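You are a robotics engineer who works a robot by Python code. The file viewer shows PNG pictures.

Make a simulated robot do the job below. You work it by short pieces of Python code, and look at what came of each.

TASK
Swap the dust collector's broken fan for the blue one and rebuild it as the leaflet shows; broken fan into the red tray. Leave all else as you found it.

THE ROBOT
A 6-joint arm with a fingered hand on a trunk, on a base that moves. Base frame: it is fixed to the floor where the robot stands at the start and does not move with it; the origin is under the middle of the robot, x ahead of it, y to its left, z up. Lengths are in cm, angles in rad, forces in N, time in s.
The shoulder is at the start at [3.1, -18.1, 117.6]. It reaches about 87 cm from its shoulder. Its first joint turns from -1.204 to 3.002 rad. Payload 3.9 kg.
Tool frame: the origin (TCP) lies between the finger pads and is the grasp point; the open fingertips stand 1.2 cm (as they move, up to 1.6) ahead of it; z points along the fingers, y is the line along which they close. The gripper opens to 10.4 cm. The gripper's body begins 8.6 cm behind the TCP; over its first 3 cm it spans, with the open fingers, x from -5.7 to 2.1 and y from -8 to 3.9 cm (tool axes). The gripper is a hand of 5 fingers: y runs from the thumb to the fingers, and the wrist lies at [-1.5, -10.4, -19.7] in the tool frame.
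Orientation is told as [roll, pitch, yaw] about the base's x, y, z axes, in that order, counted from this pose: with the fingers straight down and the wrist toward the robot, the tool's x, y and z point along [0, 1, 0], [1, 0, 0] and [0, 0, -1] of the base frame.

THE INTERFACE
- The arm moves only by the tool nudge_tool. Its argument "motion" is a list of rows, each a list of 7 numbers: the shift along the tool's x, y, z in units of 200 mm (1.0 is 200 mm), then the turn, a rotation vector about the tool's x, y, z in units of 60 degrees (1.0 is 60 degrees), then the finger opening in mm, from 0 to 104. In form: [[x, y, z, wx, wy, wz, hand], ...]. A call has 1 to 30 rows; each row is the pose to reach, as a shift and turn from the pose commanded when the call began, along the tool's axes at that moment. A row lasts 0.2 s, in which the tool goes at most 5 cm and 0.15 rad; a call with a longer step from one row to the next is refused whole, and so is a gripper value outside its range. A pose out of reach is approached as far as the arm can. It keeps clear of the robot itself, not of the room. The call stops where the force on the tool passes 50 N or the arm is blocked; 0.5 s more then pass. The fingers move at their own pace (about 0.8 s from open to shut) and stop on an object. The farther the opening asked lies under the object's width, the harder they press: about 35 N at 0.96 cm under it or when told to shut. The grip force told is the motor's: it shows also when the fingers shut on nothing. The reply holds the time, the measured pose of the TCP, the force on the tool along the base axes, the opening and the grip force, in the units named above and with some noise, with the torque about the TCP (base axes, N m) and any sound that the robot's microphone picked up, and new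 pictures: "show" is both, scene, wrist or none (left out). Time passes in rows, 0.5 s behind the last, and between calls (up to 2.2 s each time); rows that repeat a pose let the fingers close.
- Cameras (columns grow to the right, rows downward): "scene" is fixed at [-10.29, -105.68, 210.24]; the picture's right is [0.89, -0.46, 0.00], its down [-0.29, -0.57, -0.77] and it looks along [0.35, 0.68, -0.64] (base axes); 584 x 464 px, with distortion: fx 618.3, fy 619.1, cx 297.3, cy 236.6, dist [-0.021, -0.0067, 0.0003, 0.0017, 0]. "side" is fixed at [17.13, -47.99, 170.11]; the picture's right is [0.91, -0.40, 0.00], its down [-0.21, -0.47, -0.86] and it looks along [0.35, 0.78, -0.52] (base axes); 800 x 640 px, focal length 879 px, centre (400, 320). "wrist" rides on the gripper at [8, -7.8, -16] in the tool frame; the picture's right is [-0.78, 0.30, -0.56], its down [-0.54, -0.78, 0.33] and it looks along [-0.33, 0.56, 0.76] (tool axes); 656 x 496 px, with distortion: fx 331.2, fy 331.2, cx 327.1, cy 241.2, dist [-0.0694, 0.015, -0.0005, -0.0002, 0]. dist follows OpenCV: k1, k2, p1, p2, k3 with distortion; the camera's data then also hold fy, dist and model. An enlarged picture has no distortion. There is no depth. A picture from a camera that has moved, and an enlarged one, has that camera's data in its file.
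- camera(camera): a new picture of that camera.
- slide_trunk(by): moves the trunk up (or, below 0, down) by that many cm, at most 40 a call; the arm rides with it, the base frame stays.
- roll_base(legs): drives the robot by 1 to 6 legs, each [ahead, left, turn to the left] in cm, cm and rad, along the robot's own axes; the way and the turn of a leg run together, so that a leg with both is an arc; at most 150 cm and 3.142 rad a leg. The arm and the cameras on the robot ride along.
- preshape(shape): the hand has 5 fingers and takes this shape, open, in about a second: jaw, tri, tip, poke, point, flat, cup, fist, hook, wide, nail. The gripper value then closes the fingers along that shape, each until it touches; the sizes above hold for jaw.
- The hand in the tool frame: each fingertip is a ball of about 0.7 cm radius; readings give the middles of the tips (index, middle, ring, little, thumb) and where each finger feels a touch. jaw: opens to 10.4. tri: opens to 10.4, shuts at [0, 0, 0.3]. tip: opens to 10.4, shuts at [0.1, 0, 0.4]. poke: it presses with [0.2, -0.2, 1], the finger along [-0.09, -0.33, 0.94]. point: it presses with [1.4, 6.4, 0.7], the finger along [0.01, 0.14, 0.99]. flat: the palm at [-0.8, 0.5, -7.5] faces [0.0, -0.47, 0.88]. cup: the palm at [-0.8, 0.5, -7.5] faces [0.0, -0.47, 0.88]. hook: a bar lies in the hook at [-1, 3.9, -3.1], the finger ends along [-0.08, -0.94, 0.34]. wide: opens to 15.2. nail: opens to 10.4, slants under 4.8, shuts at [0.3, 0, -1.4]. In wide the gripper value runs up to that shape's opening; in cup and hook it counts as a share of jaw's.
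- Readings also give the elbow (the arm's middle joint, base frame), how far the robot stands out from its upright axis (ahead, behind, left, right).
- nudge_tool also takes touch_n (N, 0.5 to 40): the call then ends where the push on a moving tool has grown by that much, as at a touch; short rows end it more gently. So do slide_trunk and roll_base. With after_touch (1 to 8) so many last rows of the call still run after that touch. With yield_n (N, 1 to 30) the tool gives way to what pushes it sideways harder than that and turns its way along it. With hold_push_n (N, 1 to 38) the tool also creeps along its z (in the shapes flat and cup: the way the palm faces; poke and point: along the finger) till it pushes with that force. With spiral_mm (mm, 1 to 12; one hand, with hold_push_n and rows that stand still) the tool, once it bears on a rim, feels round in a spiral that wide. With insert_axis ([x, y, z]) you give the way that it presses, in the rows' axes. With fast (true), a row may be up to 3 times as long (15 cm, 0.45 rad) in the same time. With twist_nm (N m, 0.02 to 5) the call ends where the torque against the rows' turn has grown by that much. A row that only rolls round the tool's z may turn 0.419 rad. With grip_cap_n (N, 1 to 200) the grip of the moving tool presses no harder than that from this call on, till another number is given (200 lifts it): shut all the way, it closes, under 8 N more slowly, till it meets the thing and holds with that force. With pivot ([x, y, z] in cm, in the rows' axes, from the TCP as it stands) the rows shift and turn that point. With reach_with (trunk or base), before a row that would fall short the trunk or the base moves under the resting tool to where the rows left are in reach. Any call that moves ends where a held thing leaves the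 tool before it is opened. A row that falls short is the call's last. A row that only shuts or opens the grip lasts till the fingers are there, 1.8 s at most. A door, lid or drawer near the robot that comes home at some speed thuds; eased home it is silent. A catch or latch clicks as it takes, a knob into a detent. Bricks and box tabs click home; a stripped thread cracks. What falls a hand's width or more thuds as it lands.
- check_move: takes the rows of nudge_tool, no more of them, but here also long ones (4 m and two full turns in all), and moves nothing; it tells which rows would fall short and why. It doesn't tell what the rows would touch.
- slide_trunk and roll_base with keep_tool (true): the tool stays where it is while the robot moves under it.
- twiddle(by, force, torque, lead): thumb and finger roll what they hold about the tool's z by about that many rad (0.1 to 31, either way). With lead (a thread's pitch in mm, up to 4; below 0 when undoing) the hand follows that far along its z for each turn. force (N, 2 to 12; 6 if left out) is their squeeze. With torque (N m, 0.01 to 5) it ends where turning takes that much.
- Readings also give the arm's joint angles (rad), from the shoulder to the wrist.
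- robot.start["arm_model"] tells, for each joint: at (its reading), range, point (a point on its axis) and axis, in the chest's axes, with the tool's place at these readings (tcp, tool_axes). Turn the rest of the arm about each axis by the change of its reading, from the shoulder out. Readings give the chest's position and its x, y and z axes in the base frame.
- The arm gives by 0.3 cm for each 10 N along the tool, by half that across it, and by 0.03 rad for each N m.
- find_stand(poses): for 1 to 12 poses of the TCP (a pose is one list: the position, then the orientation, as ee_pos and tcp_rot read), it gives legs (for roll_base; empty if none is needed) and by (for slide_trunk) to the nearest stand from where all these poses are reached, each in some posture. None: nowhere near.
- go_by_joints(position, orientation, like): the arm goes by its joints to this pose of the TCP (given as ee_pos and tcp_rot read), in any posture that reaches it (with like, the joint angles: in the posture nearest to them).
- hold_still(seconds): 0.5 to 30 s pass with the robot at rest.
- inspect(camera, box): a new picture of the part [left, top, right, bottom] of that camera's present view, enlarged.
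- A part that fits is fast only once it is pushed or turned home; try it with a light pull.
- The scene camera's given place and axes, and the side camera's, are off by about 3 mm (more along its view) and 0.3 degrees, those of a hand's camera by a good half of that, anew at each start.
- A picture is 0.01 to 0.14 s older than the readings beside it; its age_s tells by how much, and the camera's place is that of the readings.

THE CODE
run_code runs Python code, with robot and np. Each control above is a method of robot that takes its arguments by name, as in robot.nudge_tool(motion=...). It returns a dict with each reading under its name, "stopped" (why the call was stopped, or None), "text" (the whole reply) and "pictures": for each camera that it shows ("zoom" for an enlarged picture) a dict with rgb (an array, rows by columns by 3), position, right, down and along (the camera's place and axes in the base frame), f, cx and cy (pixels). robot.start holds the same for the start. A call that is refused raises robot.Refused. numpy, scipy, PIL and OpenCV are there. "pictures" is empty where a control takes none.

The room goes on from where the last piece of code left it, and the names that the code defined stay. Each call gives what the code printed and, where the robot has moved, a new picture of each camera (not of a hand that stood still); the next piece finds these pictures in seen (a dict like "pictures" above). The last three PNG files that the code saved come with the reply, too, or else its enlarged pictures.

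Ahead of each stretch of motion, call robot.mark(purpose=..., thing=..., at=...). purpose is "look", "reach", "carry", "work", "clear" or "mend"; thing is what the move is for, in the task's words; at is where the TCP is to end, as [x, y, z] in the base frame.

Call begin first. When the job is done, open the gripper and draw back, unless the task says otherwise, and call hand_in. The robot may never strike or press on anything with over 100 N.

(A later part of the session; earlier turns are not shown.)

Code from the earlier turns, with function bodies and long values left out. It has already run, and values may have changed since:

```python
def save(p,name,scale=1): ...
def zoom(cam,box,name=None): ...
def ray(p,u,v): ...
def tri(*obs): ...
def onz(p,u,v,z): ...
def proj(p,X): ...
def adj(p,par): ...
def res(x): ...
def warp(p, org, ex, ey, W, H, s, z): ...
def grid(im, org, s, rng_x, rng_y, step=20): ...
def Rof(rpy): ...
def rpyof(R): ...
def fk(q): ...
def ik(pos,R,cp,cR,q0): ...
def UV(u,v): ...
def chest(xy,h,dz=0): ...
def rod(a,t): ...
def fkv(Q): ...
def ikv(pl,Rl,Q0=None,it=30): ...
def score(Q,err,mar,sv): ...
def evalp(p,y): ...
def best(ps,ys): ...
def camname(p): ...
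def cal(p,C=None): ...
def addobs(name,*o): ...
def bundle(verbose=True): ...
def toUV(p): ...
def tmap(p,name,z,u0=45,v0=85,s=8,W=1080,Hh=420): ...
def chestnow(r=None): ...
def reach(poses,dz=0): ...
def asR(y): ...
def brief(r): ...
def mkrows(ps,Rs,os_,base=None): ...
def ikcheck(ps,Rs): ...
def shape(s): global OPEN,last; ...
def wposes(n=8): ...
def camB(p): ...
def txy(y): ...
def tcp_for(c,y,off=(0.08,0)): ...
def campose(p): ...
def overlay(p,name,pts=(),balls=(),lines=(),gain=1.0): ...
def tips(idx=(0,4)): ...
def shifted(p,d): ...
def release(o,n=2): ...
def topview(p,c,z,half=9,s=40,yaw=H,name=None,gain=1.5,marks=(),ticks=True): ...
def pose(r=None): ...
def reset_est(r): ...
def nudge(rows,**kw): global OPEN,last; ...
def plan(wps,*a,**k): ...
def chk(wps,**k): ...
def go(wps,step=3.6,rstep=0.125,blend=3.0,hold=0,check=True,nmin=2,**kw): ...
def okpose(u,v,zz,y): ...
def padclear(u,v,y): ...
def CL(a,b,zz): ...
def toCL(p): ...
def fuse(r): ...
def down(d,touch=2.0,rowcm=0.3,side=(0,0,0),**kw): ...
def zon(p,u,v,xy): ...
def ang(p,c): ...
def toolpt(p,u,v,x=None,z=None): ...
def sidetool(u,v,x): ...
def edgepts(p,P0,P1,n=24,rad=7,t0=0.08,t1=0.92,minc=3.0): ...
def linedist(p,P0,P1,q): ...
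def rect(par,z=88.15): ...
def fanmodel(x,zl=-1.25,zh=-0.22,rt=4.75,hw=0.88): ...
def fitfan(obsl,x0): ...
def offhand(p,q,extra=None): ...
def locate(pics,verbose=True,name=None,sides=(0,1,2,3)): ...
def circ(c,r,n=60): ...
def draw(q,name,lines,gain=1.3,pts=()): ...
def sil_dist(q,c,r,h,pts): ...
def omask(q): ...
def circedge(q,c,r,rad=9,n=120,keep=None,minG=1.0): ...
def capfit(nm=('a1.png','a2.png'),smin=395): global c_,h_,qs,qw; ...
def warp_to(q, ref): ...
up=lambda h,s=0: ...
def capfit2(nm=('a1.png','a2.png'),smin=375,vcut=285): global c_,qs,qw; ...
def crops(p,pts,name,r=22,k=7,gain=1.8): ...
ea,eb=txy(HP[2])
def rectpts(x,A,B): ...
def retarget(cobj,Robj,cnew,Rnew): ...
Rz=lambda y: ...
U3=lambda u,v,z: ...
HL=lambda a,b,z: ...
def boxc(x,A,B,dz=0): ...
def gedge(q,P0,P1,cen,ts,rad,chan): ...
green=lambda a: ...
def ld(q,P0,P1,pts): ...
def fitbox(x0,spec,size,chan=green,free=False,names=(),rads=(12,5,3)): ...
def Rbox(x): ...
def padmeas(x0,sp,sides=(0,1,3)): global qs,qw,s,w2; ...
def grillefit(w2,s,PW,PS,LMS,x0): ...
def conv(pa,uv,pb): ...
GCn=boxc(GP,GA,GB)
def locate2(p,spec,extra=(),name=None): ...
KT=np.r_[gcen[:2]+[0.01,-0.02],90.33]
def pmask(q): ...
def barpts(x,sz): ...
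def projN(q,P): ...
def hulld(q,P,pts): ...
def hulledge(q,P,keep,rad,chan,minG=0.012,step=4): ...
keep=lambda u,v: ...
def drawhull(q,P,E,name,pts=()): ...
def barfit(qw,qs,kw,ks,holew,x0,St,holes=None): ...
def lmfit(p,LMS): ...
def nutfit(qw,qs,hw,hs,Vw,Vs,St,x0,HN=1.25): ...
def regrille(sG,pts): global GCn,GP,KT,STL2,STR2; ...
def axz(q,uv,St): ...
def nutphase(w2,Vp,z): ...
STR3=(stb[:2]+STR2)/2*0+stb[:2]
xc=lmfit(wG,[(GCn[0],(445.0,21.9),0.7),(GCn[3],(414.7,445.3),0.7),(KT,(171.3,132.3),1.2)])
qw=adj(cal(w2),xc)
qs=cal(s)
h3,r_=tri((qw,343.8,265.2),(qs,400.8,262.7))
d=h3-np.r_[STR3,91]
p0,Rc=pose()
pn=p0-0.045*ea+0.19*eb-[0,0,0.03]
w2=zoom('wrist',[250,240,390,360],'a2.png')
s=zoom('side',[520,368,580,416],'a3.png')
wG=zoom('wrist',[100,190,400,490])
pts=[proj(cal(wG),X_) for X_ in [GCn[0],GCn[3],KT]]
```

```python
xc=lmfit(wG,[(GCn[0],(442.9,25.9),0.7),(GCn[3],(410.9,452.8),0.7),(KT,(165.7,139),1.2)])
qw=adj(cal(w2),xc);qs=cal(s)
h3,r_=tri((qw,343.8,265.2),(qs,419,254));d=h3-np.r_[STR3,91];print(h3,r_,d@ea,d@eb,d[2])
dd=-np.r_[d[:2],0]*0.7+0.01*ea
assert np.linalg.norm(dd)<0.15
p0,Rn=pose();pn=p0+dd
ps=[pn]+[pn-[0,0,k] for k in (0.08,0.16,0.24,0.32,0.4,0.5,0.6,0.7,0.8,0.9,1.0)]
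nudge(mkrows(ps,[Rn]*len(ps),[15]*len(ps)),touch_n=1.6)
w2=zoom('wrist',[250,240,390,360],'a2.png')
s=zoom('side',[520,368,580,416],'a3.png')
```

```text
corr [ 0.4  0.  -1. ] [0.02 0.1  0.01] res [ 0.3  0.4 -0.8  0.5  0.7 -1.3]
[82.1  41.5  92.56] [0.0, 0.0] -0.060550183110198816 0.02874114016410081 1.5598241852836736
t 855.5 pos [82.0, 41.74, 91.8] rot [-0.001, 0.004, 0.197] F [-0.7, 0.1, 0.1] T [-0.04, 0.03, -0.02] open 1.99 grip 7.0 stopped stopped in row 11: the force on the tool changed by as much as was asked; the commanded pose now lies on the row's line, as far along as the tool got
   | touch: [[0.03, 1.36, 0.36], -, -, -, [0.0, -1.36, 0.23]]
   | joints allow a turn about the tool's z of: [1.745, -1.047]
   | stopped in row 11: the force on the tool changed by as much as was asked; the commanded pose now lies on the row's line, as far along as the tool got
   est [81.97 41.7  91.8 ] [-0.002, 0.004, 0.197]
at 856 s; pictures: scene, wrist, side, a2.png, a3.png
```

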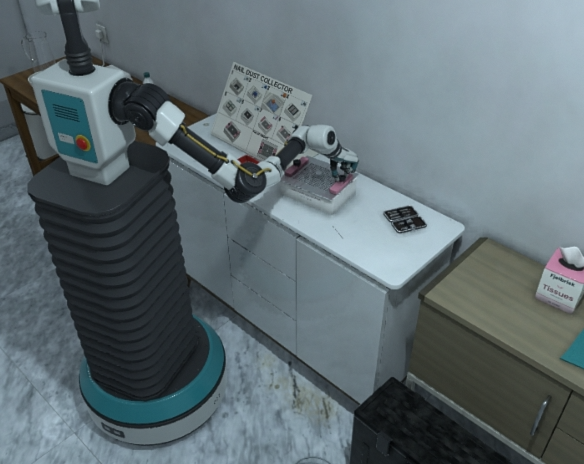

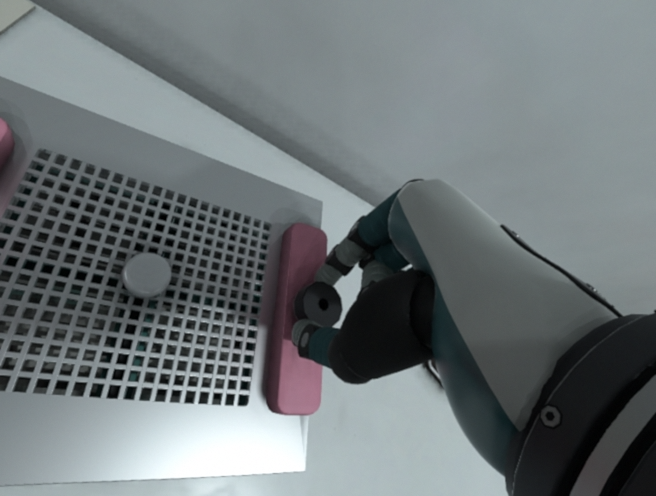

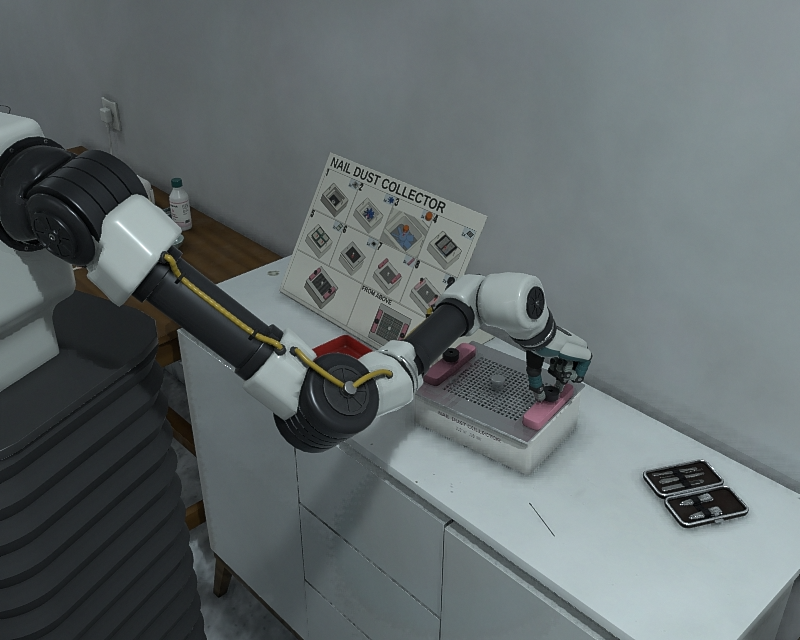

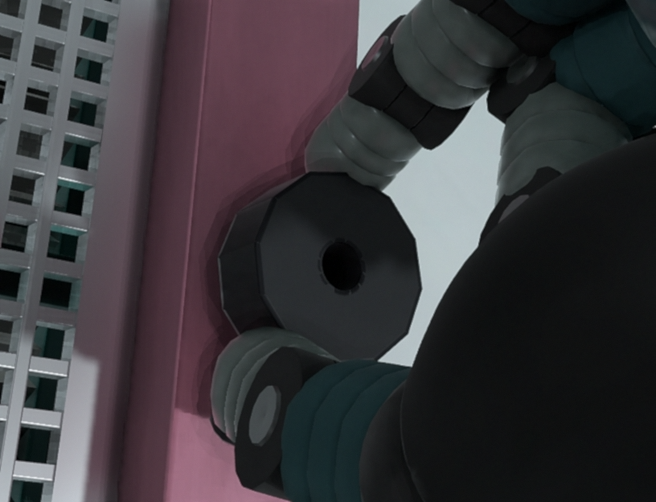

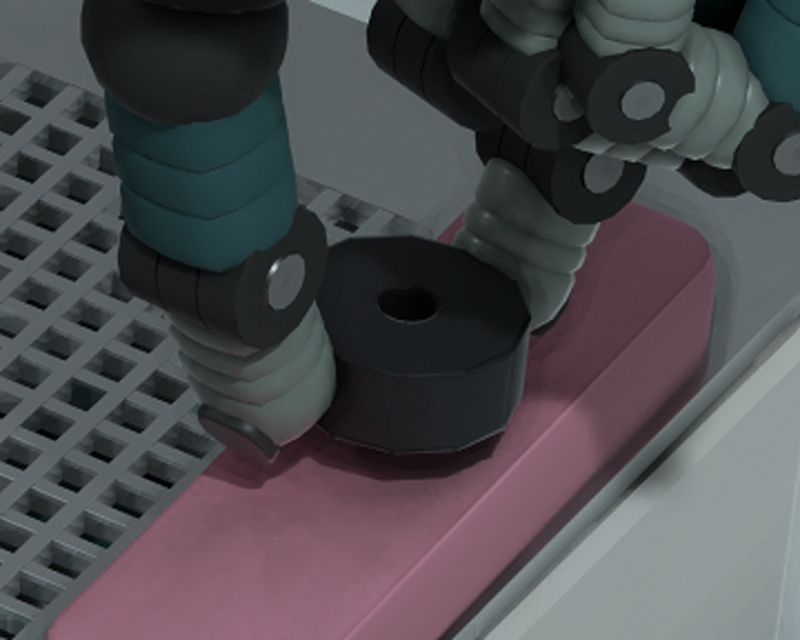

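```python
print(axz(cal(s),(407,303),STR3))
robot.mark(purpose='work',thing='right thumb nut',at=[82.0,41.6,91.5])
last=robot.twiddle(by=15.0,lead=1.0,force=6);reset_est(last)
print(last['text'])
w2=zoom('wrist',[250,240,390,360],'a2.png')
s=zoom('side',[520,368,580,416],'a3.png')
```

```text
[82.03 41.54 91.87]
t: 901.2
ee_pos: [81.96, 41.65, 91.37]
tcp_rot: [-0.003, 0.004, 0.197]
wrist_force: [0.1, 1.0, -0.5]
wrist_torque: [0.0, 0.03, 0.01]
opening: 2.39
grip_force: 0.0
shape: tip
fingertips: [[1.04, 2.11, 0.48], [-0.8, -0.16, -5.07], [-2.61, -0.65, -5.94], [-3.73, -0.74, -6.52], [-1.01, -1.97, 0.43]]
joint angles: [0.18, 0.81, 0.0, 1.412, 0.539, -1.04, 0.422]
elbow: [41.78, 29.37, 109.99]
trunk travel left (down, up): [-42.3, 3.4]
robot x, y, heading: [8.98, 57.17, 0.672]
stands out: [52.1, 30.4, 28.4, 64.1]
chest position: [7.29, 54.93, 131.99]
chest axes: [[0.7809, 0.6246, -0.0043], [-0.6246, 0.7809, 0.004], [0.0059, -0.0004, 1.0]]
fingers rolled: 15.027
strokes: 23
at 901 s; pictures: scene, wrist, side, a2.png, a3.png
```

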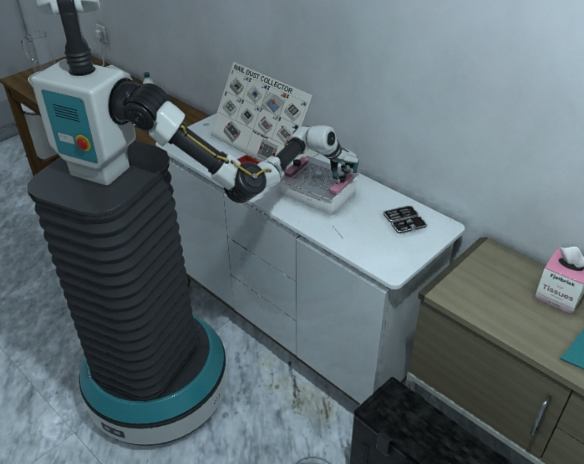

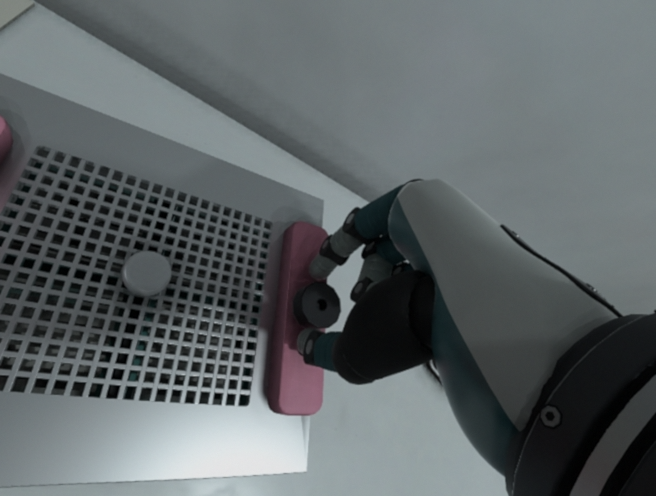

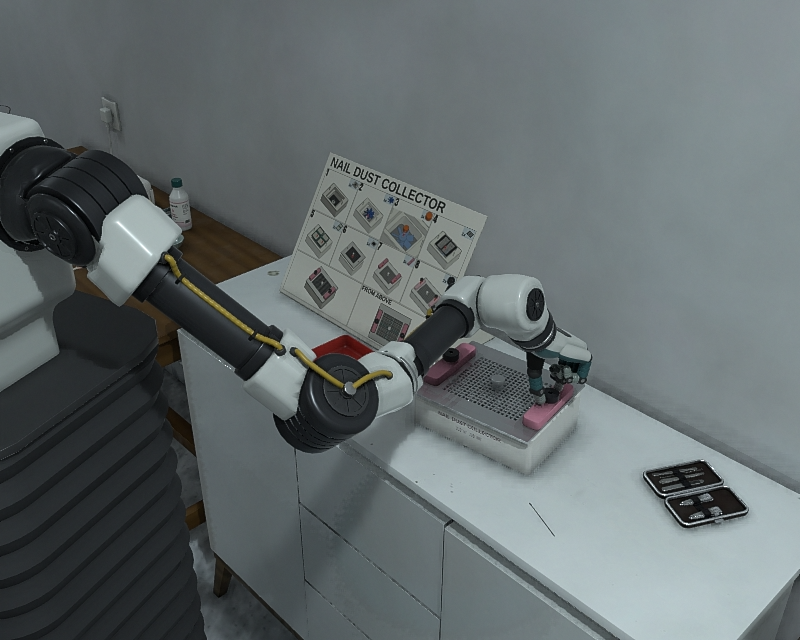

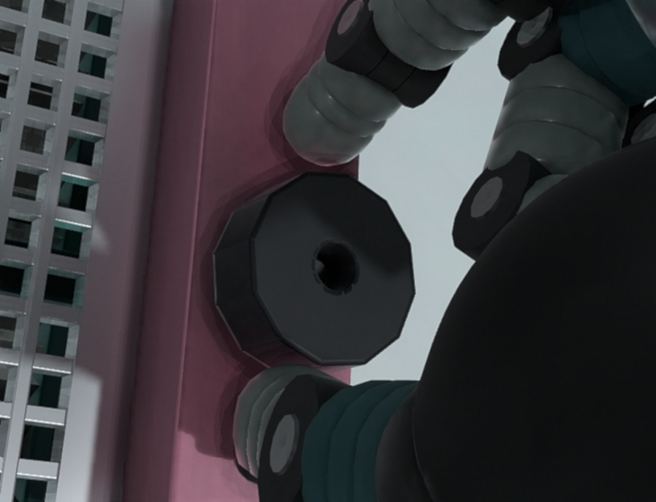

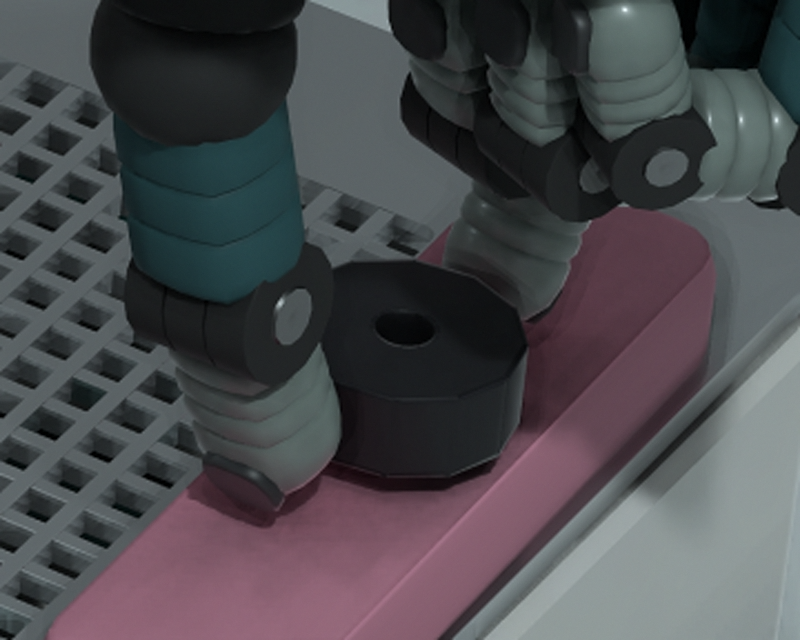

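```python
print(axz(cal(s),(404.5,328),STR3))
last=robot.twiddle(by=3.3,lead=1.0,force=6);reset_est(last)
print(last['text'])
w2=zoom('wrist',[250,240,390,360],'a2.png')
s=zoom('side',[520,368,580,416],'a3.png')
```

```text
[82.04 41.54 91.52]
t: 916.6
ee_pos: [81.97, 41.68, 91.32]
tcp_rot: [-0.001, 0.004, 0.197]
wrist_force: [-1.4, 0.1, 0.8]
mean force: [-0.14, -0.22, 0.22]
wrist_torque: [0.0, 0.03, 0.02]
opening: 3.15
grip_force: 0.0
shape: tip
fingertips: [[0.78, 2.3, 0.37], [-0.94, -0.39, -5.28], [-2.61, -0.65, -5.94], [-3.63, -0.7, -6.46], [-0.63, -2.18, 0.3]]
joint angles: [0.182, 0.808, 0.0, 1.41, 0.539, -1.04, 0.422]
elbow: [41.67, 29.03, 110.35]
trunk travel left (down, up): [-42.3, 3.4]
robot x, y, heading: [8.98, 57.18, 0.672]
stands out: [52.3, 30.4, 28.4, 64.1]
chest position: [7.29, 54.93, 131.99]
chest axes: [[0.7809, 0.6247, -0.0043], [-0.6247, 0.7809, 0.004], [0.0059, -0.0004, 1.0]]
fingers rolled: 3.281
strokes: 6
at 917 s; pictures: scene, wrist, side, a2.png, a3.png
```

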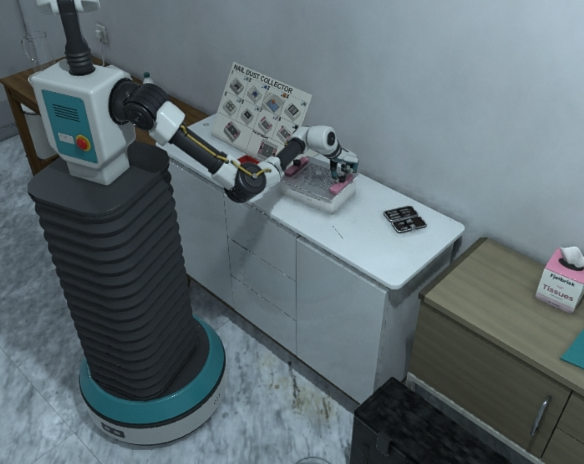

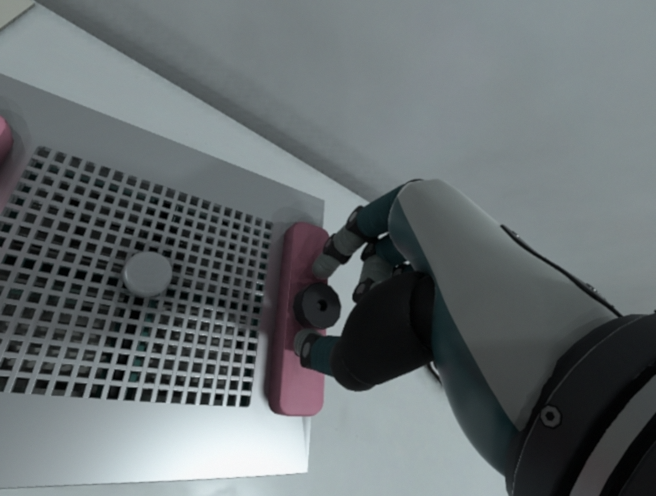

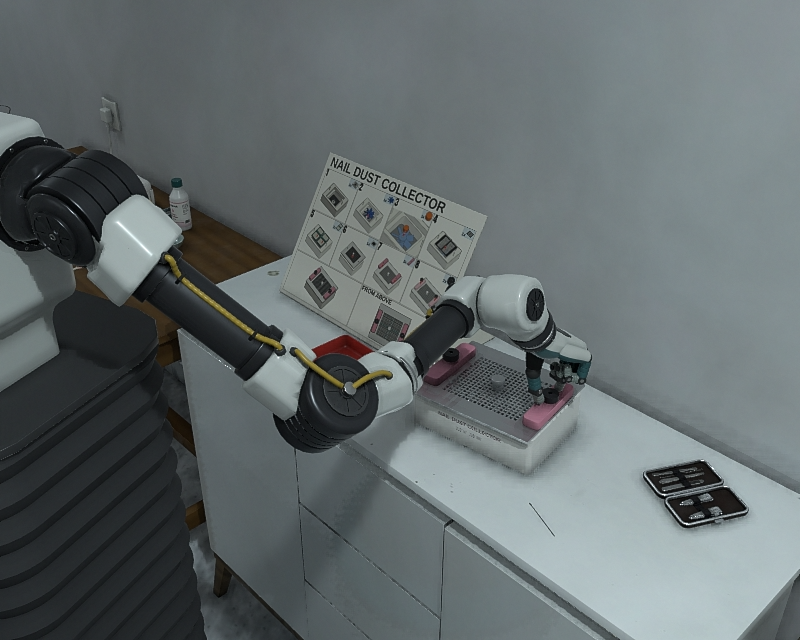

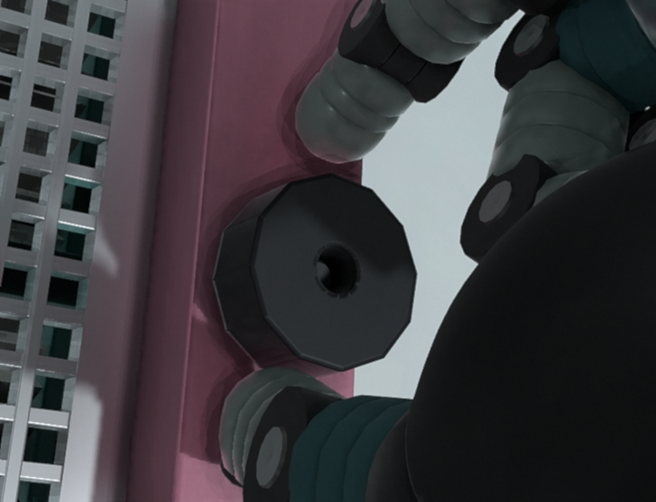

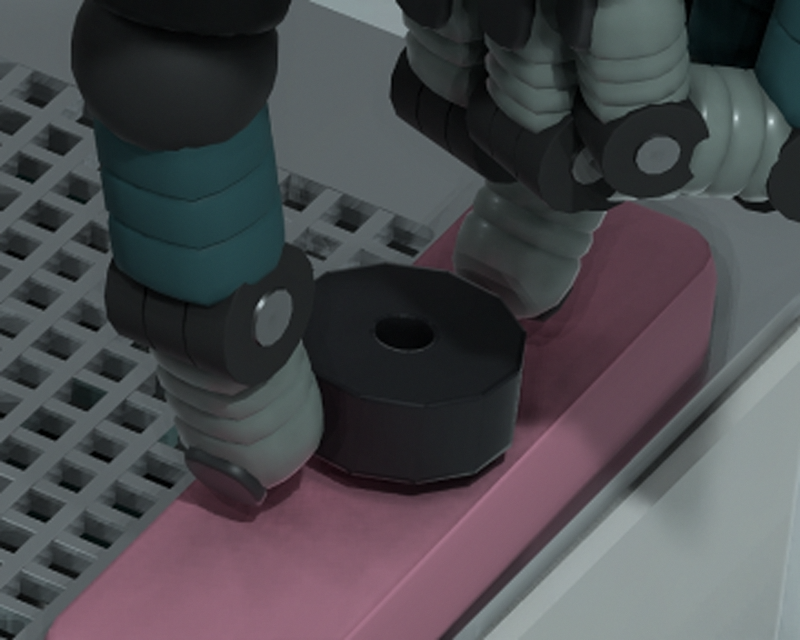

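```python
print(last['text'])
w2=zoom('wrist',[250,240,390,360],'w2.png')
s=zoom('side',[520,368,580,416],'s.png')
```

```text
t: 916.6
ee_pos: [81.97, 41.68, 91.32]
tcp_rot: [-0.001, 0.004, 0.197]
wrist_force: [-1.4, 0.1, 0.8]
mean force: [-0.14, -0.22, 0.22]
wrist_torque: [0.0, 0.03, 0.02]
opening: 3.15
grip_force: 0.0
shape: tip
fingertips: [[0.78, 2.3, 0.37], [-0.94, -0.39, -5.28], [-2.61, -0.65, -5.94], [-3.63, -0.7, -6.46], [-0.63, -2.18, 0.3]]
joint angles: [0.182, 0.808, 0.0, 1.41, 0.539, -1.04, 0.422]
elbow: [41.67, 29.03, 110.35]
trunk travel left (down, up): [-42.3, 3.4]
robot x, y, heading: [8.98, 57.18, 0.672]
stands out: [52.3, 30.4, 28.4, 64.1]
chest position: [7.29, 54.93, 131.99]
chest axes: [[0.7809, 0.6247, -0.0043], [-0.6247, 0.7809, 0.004], [0.0059, -0.0004, 1.0]]
fingers rolled: 3.281
strokes: 6
at 917 s; pictures: w2.png, s.png
```

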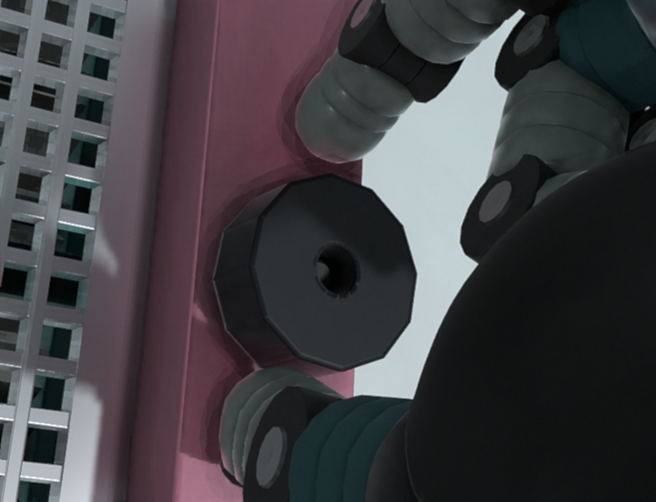

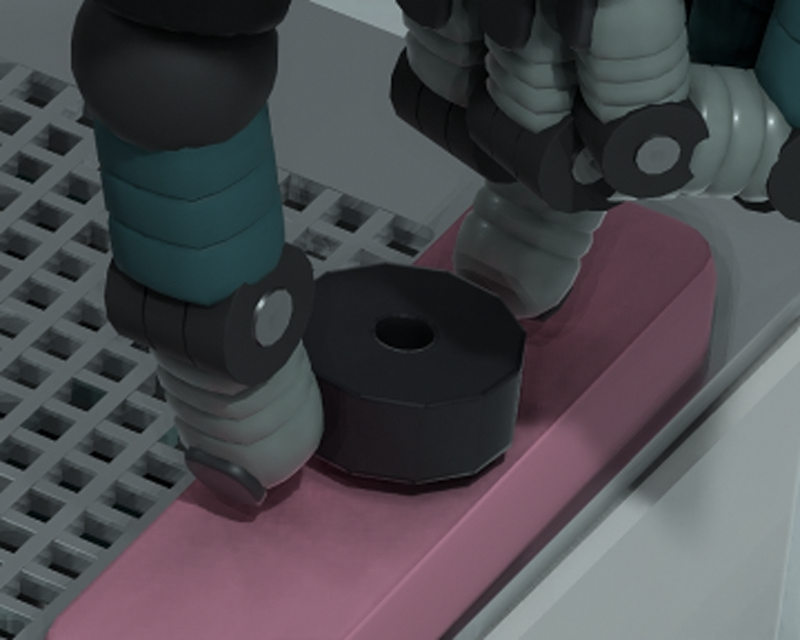

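```python
Vp=[(331,174),(372,188),(403,227),(417,275),(410,323),(383,357),(343,370),(300,355),(265,317),(251,268),(260,219),(289,184)]
P=tri((cal(w2),337,269),(cal(s),404,332.5))
print('tri',P)
c,ph=nutphase(w2,Vp,91.46)
print(c,ph, [round(ph+k*np.pi/6,3) for k in range(-3,3)])
print('axz',axz(cal(s),(404,332.5),STR3))
print(pose(), rpyof(pose()[1]))
```

```text
tri (array([82.03, 41.57, 91.42]), [0.02, 0.02])
[81.97 41.58 91.46] 0.38629739246459033 [np.float64(-1.184), np.float64(-0.661), np.float64(-0.137), np.float64(0.386), np.float64(0.91), np.float64(1.433)]
axz [82.04 41.54 91.45]
(array([81.97, 41.68, 91.32]), array([[-0.2 ,  0.98, -0.  ],
       [ 0.98,  0.2 , -0.  ],
       [-0.  , -0.  , -1.  ]])) [-0.   0.   0.2]
at 917 s; pictures: none, as the robot has not moved
```

```python
yw=0.386
ax,ay=txy(yw)
tgt=np.array([82.01,41.57,91.5])+0.05*ay
robot.mark(purpose="work",thing="right thumb nut",at=[float(v) for v in tgt])
go([(tgt,yw,36)],step=0.5,rstep=0.1,blend=0.1)
nudge([[0,0,0,0,0,0,12]]*2,grip_cap_n=10)
print(last['fingertips'])
w2=zoom('wrist',[250,240,390,360],'w2.png')
s=zoom('side',[520,368,580,416],'s.png')
```

```text
t 917.9 pos [82.03, 41.47, 91.67] rot [0.001, 0.003, 0.389] F [-0.1, 0.3, -0.4] T [0.01, 0.0, 0.01] open 3.55 grip 0.1 stopped None
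   | joints allow a turn about the tool's z of: [1.92, -0.873]
   est [82.04 41.49 91.64] [0.001, 0.002, 0.388]
t 919.2 pos [82.03, 41.55, 91.63] rot [0.002, 0.003, 0.387] F [0.3, -0.9, -0.1] T [0.02, 0.02, 0.02] open 2.5 grip 10.2 stopped None
   | mean force: [0.29, 0.21, 0.14]
   | touch: [[0.0, 1.48, 0.26], -, -, -, [0.05, -1.43, 0.38]]
   | joints allow a turn about the tool's z of: [1.92, -0.873]
   est [82.04 41.49 91.64] [0.001, 0.002, 0.388]
[[-0.04, 1.79, 0.24], [-0.84, -0.33, -5.4], [-2.46, -0.63, -6.24], [-3.61, -0.69, -6.82], [-0.04, -1.89, 0.27]]
at 919 s; pictures: scene, wrist, side, w2.png, s.png
```

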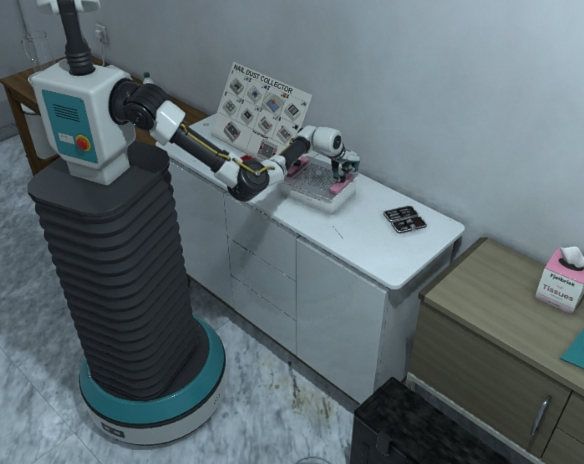

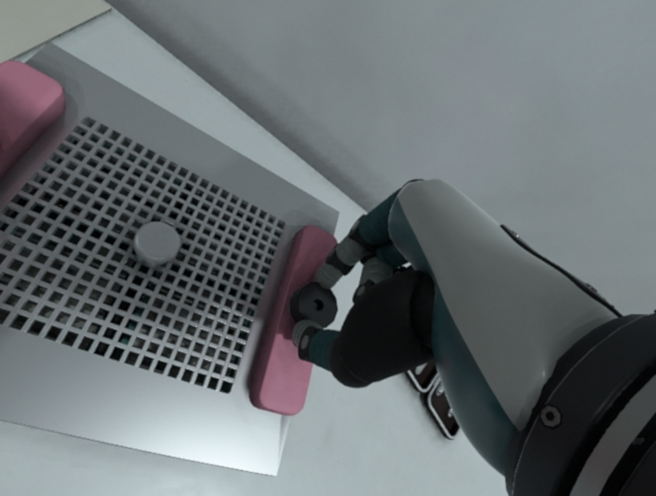

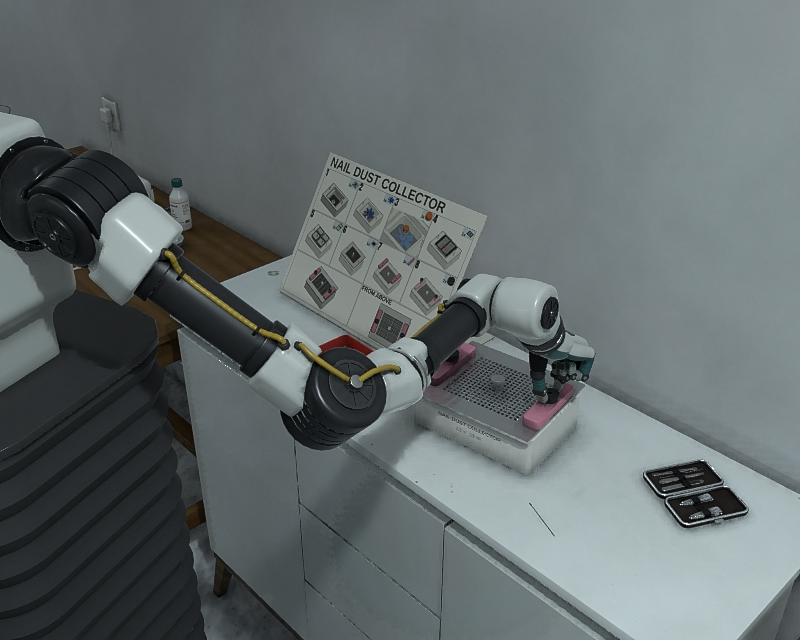

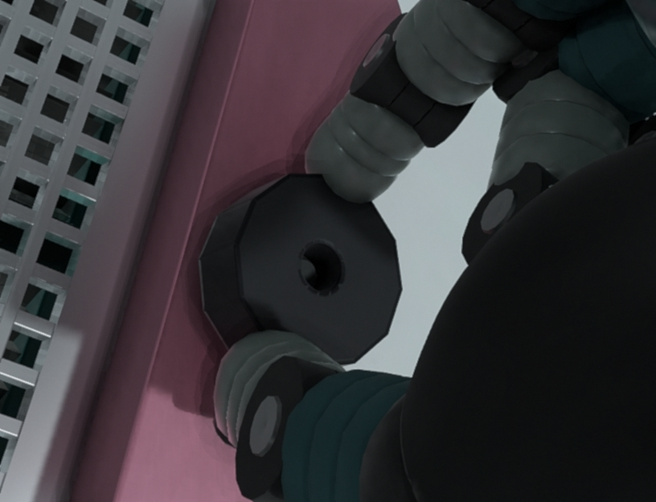

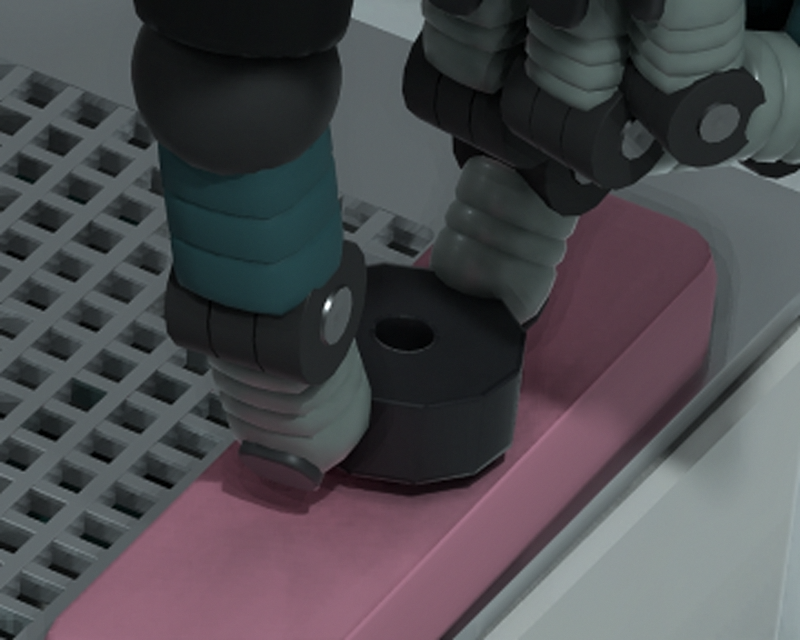

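```python
robot.mark(purpose="work",thing="right thumb nut",at=[82.03,41.55,91.55])
rows=[[0,0,min(0.08,0.04*(i+1))/20,0,0,0.035*(i+1)/(np.pi/3),12] for i in range(12)]
nudge(rows,twist_nm=0.10)
print(last['fingertips'])
w2=zoom('wrist',[250,240,390,360],'w2.png')
s=zoom('side',[520,368,580,416],'s.png')
```

```text
t 924.3 pos [82.05, 41.56, 91.6] rot [-0.001, 0.005, -0.027] F [1.0, -2.1, 0.4] T [0.0, -0.03, 0.11] open 2.38 grip 10.3 stopped None
   | touch: [[-0.05, 1.39, 0.41], -, -, -, [0.09, -1.36, 0.21]]
   | joints allow a turn about the tool's z of: [1.571, -1.396]
   est [82.05 41.54 91.59] [-0.001, 0.004, -0.029]
[[-0.01, 1.81, 0.3], [-0.81, -0.29, -5.81], [-2.54, -0.33, -6.54], [-3.65, -0.45, -7.05], [-0.05, -1.93, 0.22]]
at 924 s; pictures: scene, wrist, side, w2.png, s.png
```

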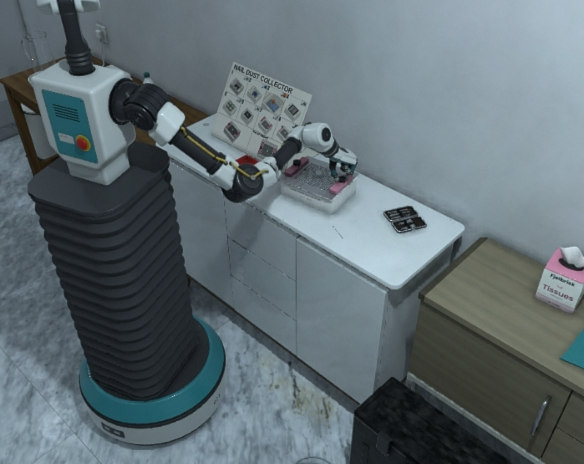

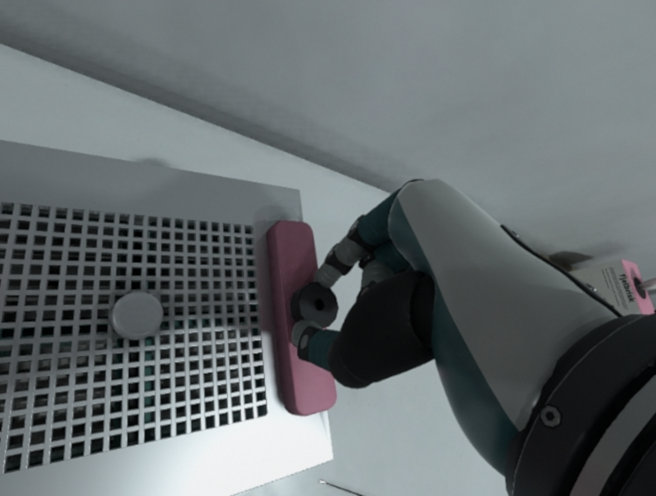

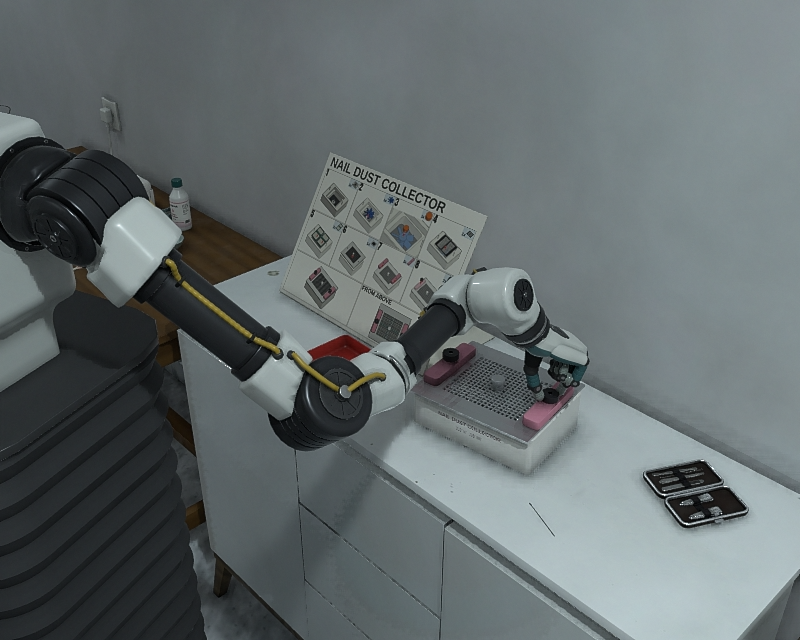

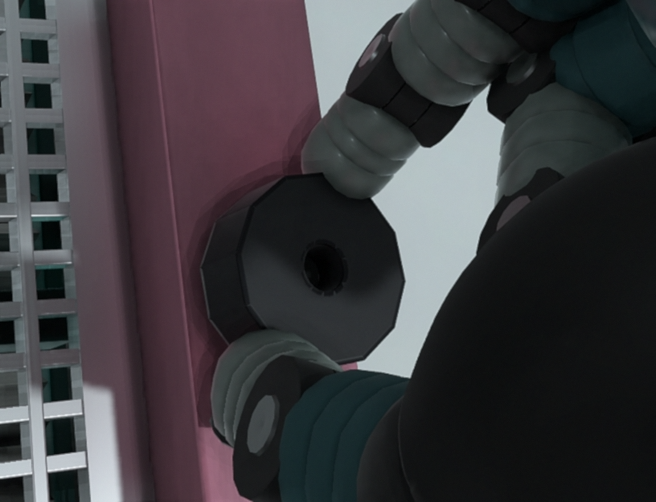

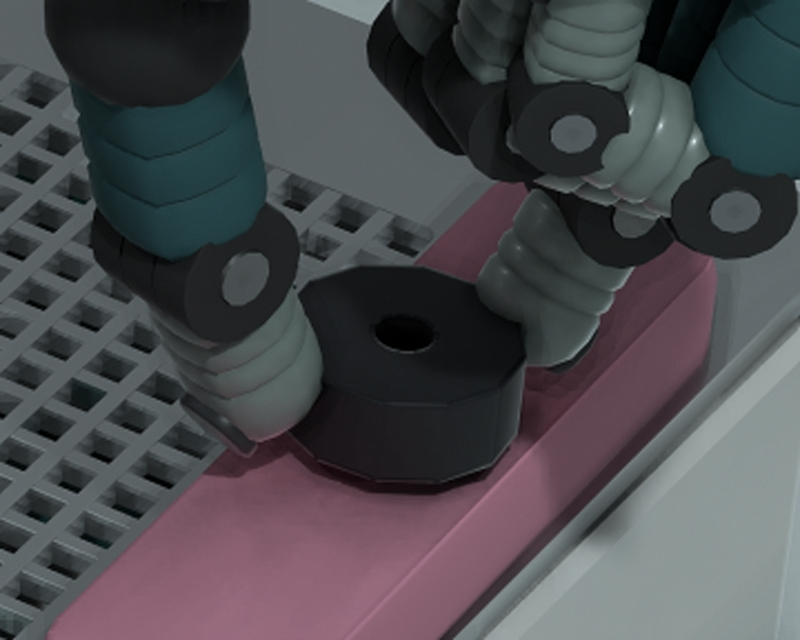

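```python
Vp2=[(287,175),(324,173),(395,232),(405,281),(396,325),(366,358),(239,256),(254,206),(247,305)]
V=np.array([onz(cal(w2),*uv,91.45) for uv in Vp2]);c=onz(cal(w2),326,268,91.45)
an=np.arctan2(*(V-c)[:,1::-1].T)
print(np.linalg.norm((V-c)[:,:2],axis=1), c)
ph=np.angle(np.mean(np.exp(12j*an)))/12+np.pi/12
print([round(ph+k*np.pi/6,3) for k in range(-2,2)])
for i in range(6):
    r=robot.camera(camera='side')
    print({k:r[k] for k in r if k in('wrist_torque','wrist_force','t')})
```

```text
[1.42 1.38 1.38 1.37 1.38 1.37 1.4  1.39 1.41] [81.88 41.54 91.45]
[np.float64(-0.977), np.float64(-0.453), np.float64(0.07), np.float64(0.594)]
{}
{}
{}
{}
{}
{}
at 924 s; pictures: none, as the robot has not moved
```

```python
robot.mark(purpose="work",thing="right thumb nut",at=[82.05,41.55,91.58])
rows=[[0,0,0,0,0,0.02*(i+1)/(np.pi/3),12] for i in range(4)]
nudge(rows,twist_nm=0.04)
print(last['fingertips'])
s_old=s
w2=zoom('wrist',[250,240,390,360],'w2.png')
s=zoom('side',[520,368,580,416],'s.png')
```

```text
t 925.4 pos [82.05, 41.59, 91.58] rot [0.002, 0.005, -0.107] F [-1.4, -2.8, 1.8] T [0.01, -0.02, 0.15] open 2.39 grip 10.2 stopped None
   | touch: [[-0.01, 1.46, 0.43], -, -, -, [0.17, -1.35, 0.21]]
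   | joints allow a turn about the tool's z of: [1.396, -1.396]
   est [82.05 41.57 91.58] [0.001, 0.004, -0.108]
[[-0.01, 1.81, 0.3], [-0.81, -0.29, -5.81], [-2.54, -0.33, -6.54], [-3.65, -0.45, -7.05], [-0.05, -1.93, 0.22]]
at 925 s; pictures: scene, wrist, side, w2.png, s.png
```

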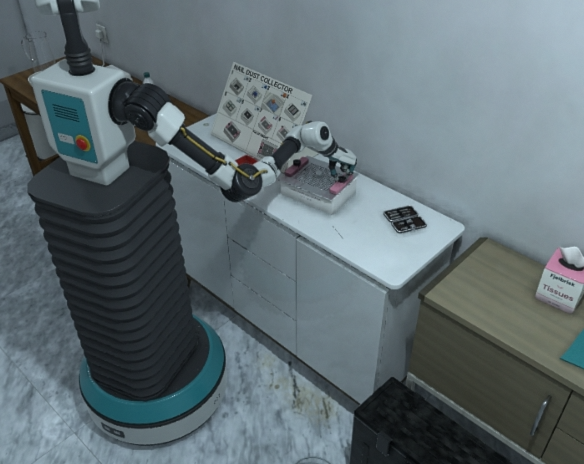

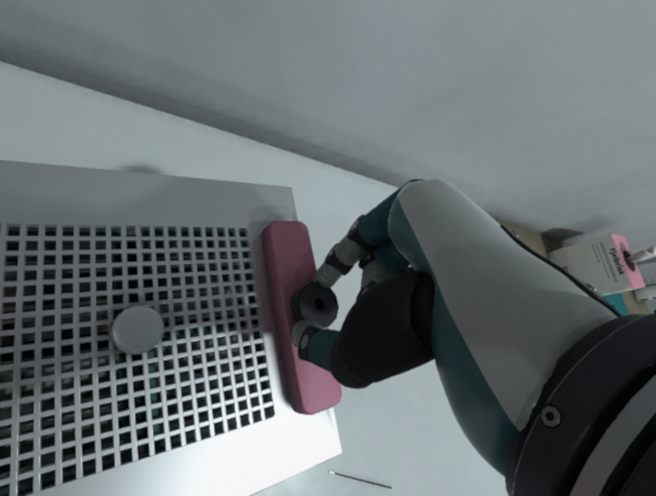

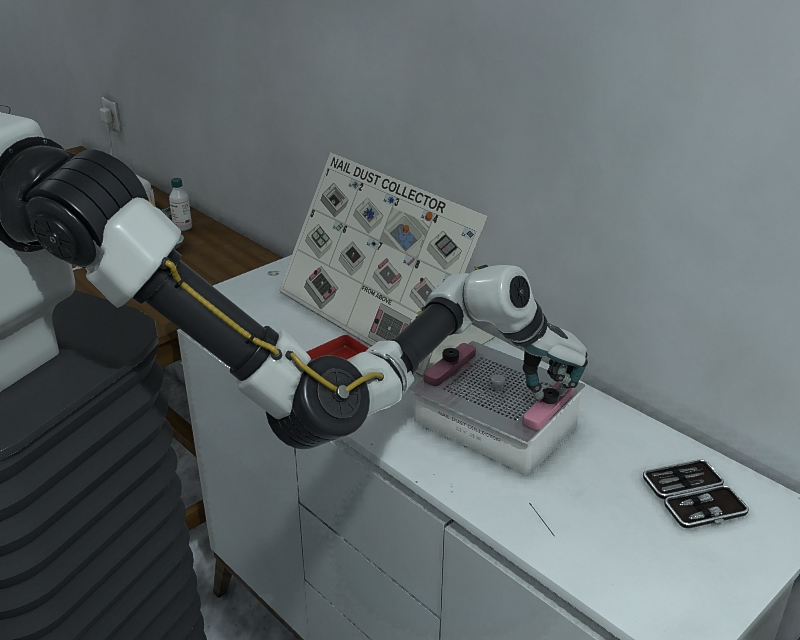

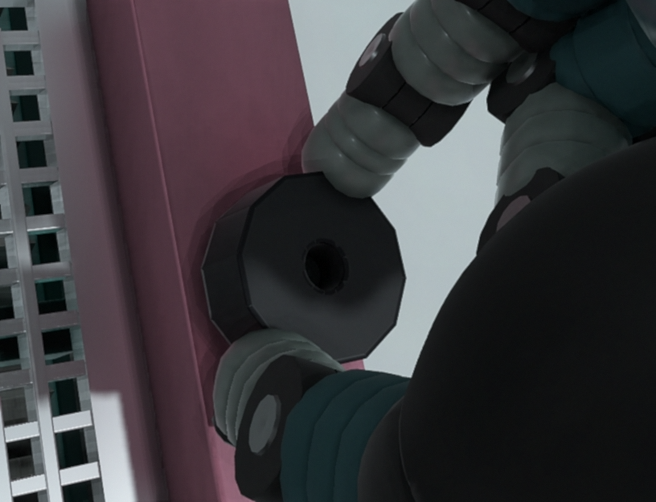

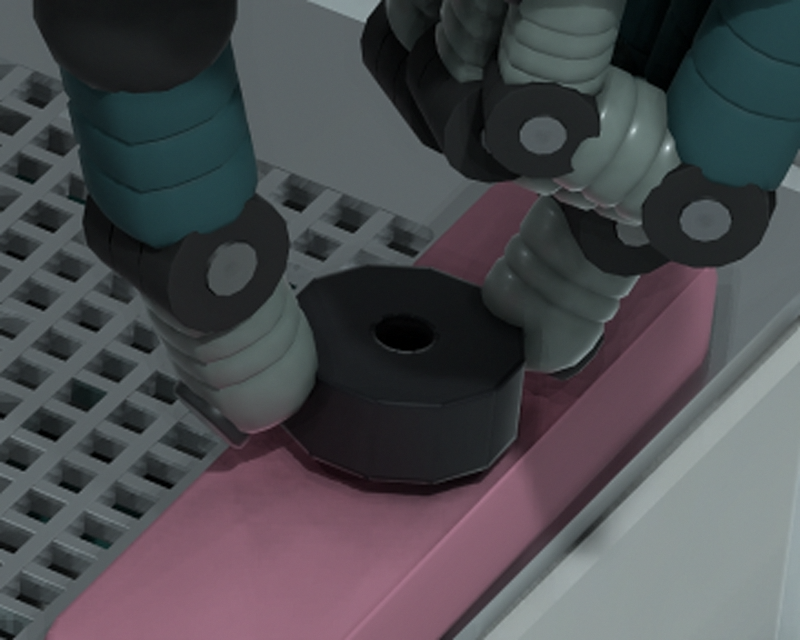

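```python
lf=zoom('side',[370,230,490,326],'lf.png')
lf2=zoom('side',[280,150,500,326],'lf2.png')
print(axz(cal(s),(404,333),STR3))
Vp2=[(287,175),(323,171),(394,229),(406,278),(397,323),(368,357),(239,256),(253,206),(247,305)]
V=np.array([onz(cal(w2),*uv,91.45) for uv in Vp2]);c=onz(cal(w2),326,267,91.45)
an=np.arctan2(*(V-c)[:,1::-1].T)
ph=np.angle(np.mean(np.exp(12j*an)))/12+np.pi/12
print([round(ph+k*np.pi/6,3) for k in range(-2,2)])
```

```text
[82.04 41.54 91.45]
[np.float64(-1.041), np.float64(-0.517), np.float64(0.007), np.float64(0.53)]
at 925 s; pictures: lf.png, lf2.png
```

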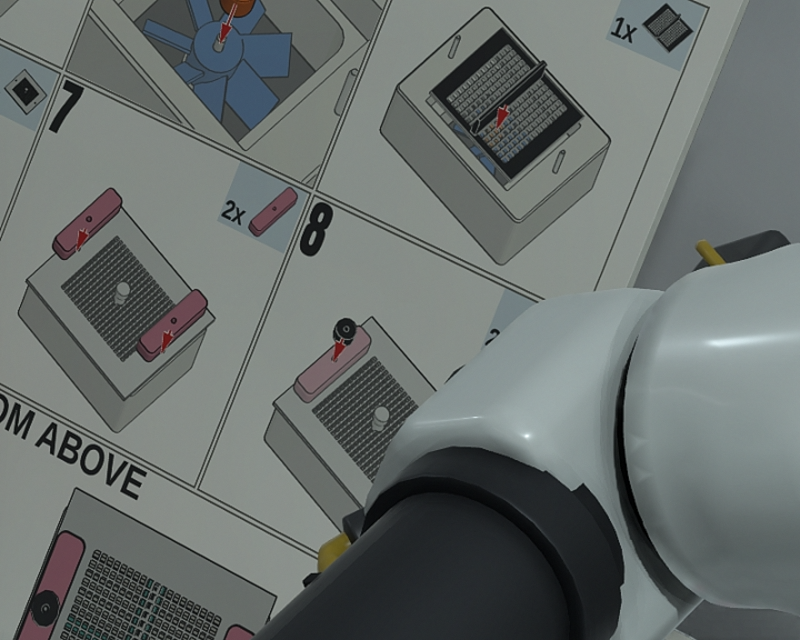

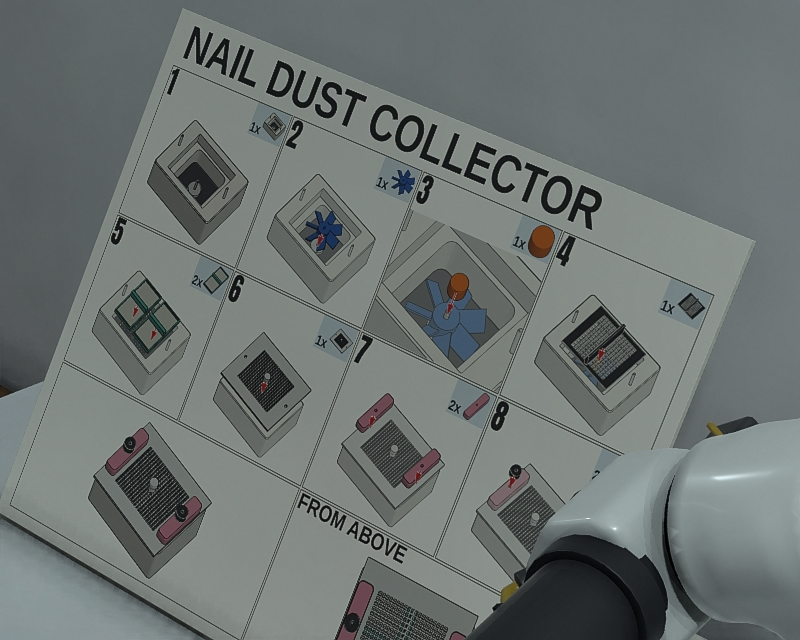

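```python
robot.mark(purpose="work",thing="right thumb nut",at=[82.05,41.57,91.58])
rows=[[0,0,0,0,0,0.02*(i+1)/(np.pi/3),12] for i in range(5)]
nudge(rows,twist_nm=0.04)
print(last['fingertips'])
s_old=s
w2=zoom('wrist',[250,240,390,360],'w2.png')
s=zoom('side',[520,368,580,416],'s.png')
```

```text
t 926.6 pos [82.04, 41.56, 91.58] rot [0.004, -0.003, -0.205] F [0.2, -0.8, 1.1] T [0.0, -0.03, 0.09] open 2.42 grip 9.3 stopped None
   | touch: [[0.03, 1.46, 0.38], -, -, -, [0.17, -1.33, 0.18]]
   | joints allow a turn about the tool's z of: [1.396, -1.571]
   est [82.04 41.56 91.58] [0.002, 0.001, -0.206]
[[0.16, 1.76, 0.38], [-0.81, -0.29, -5.81], [-2.54, -0.33, -6.54], [-3.65, -0.45, -7.05], [-0.05, -1.93, 0.22]]
at 927 s; pictures: scene, wrist, side, w2.png, s.png
```

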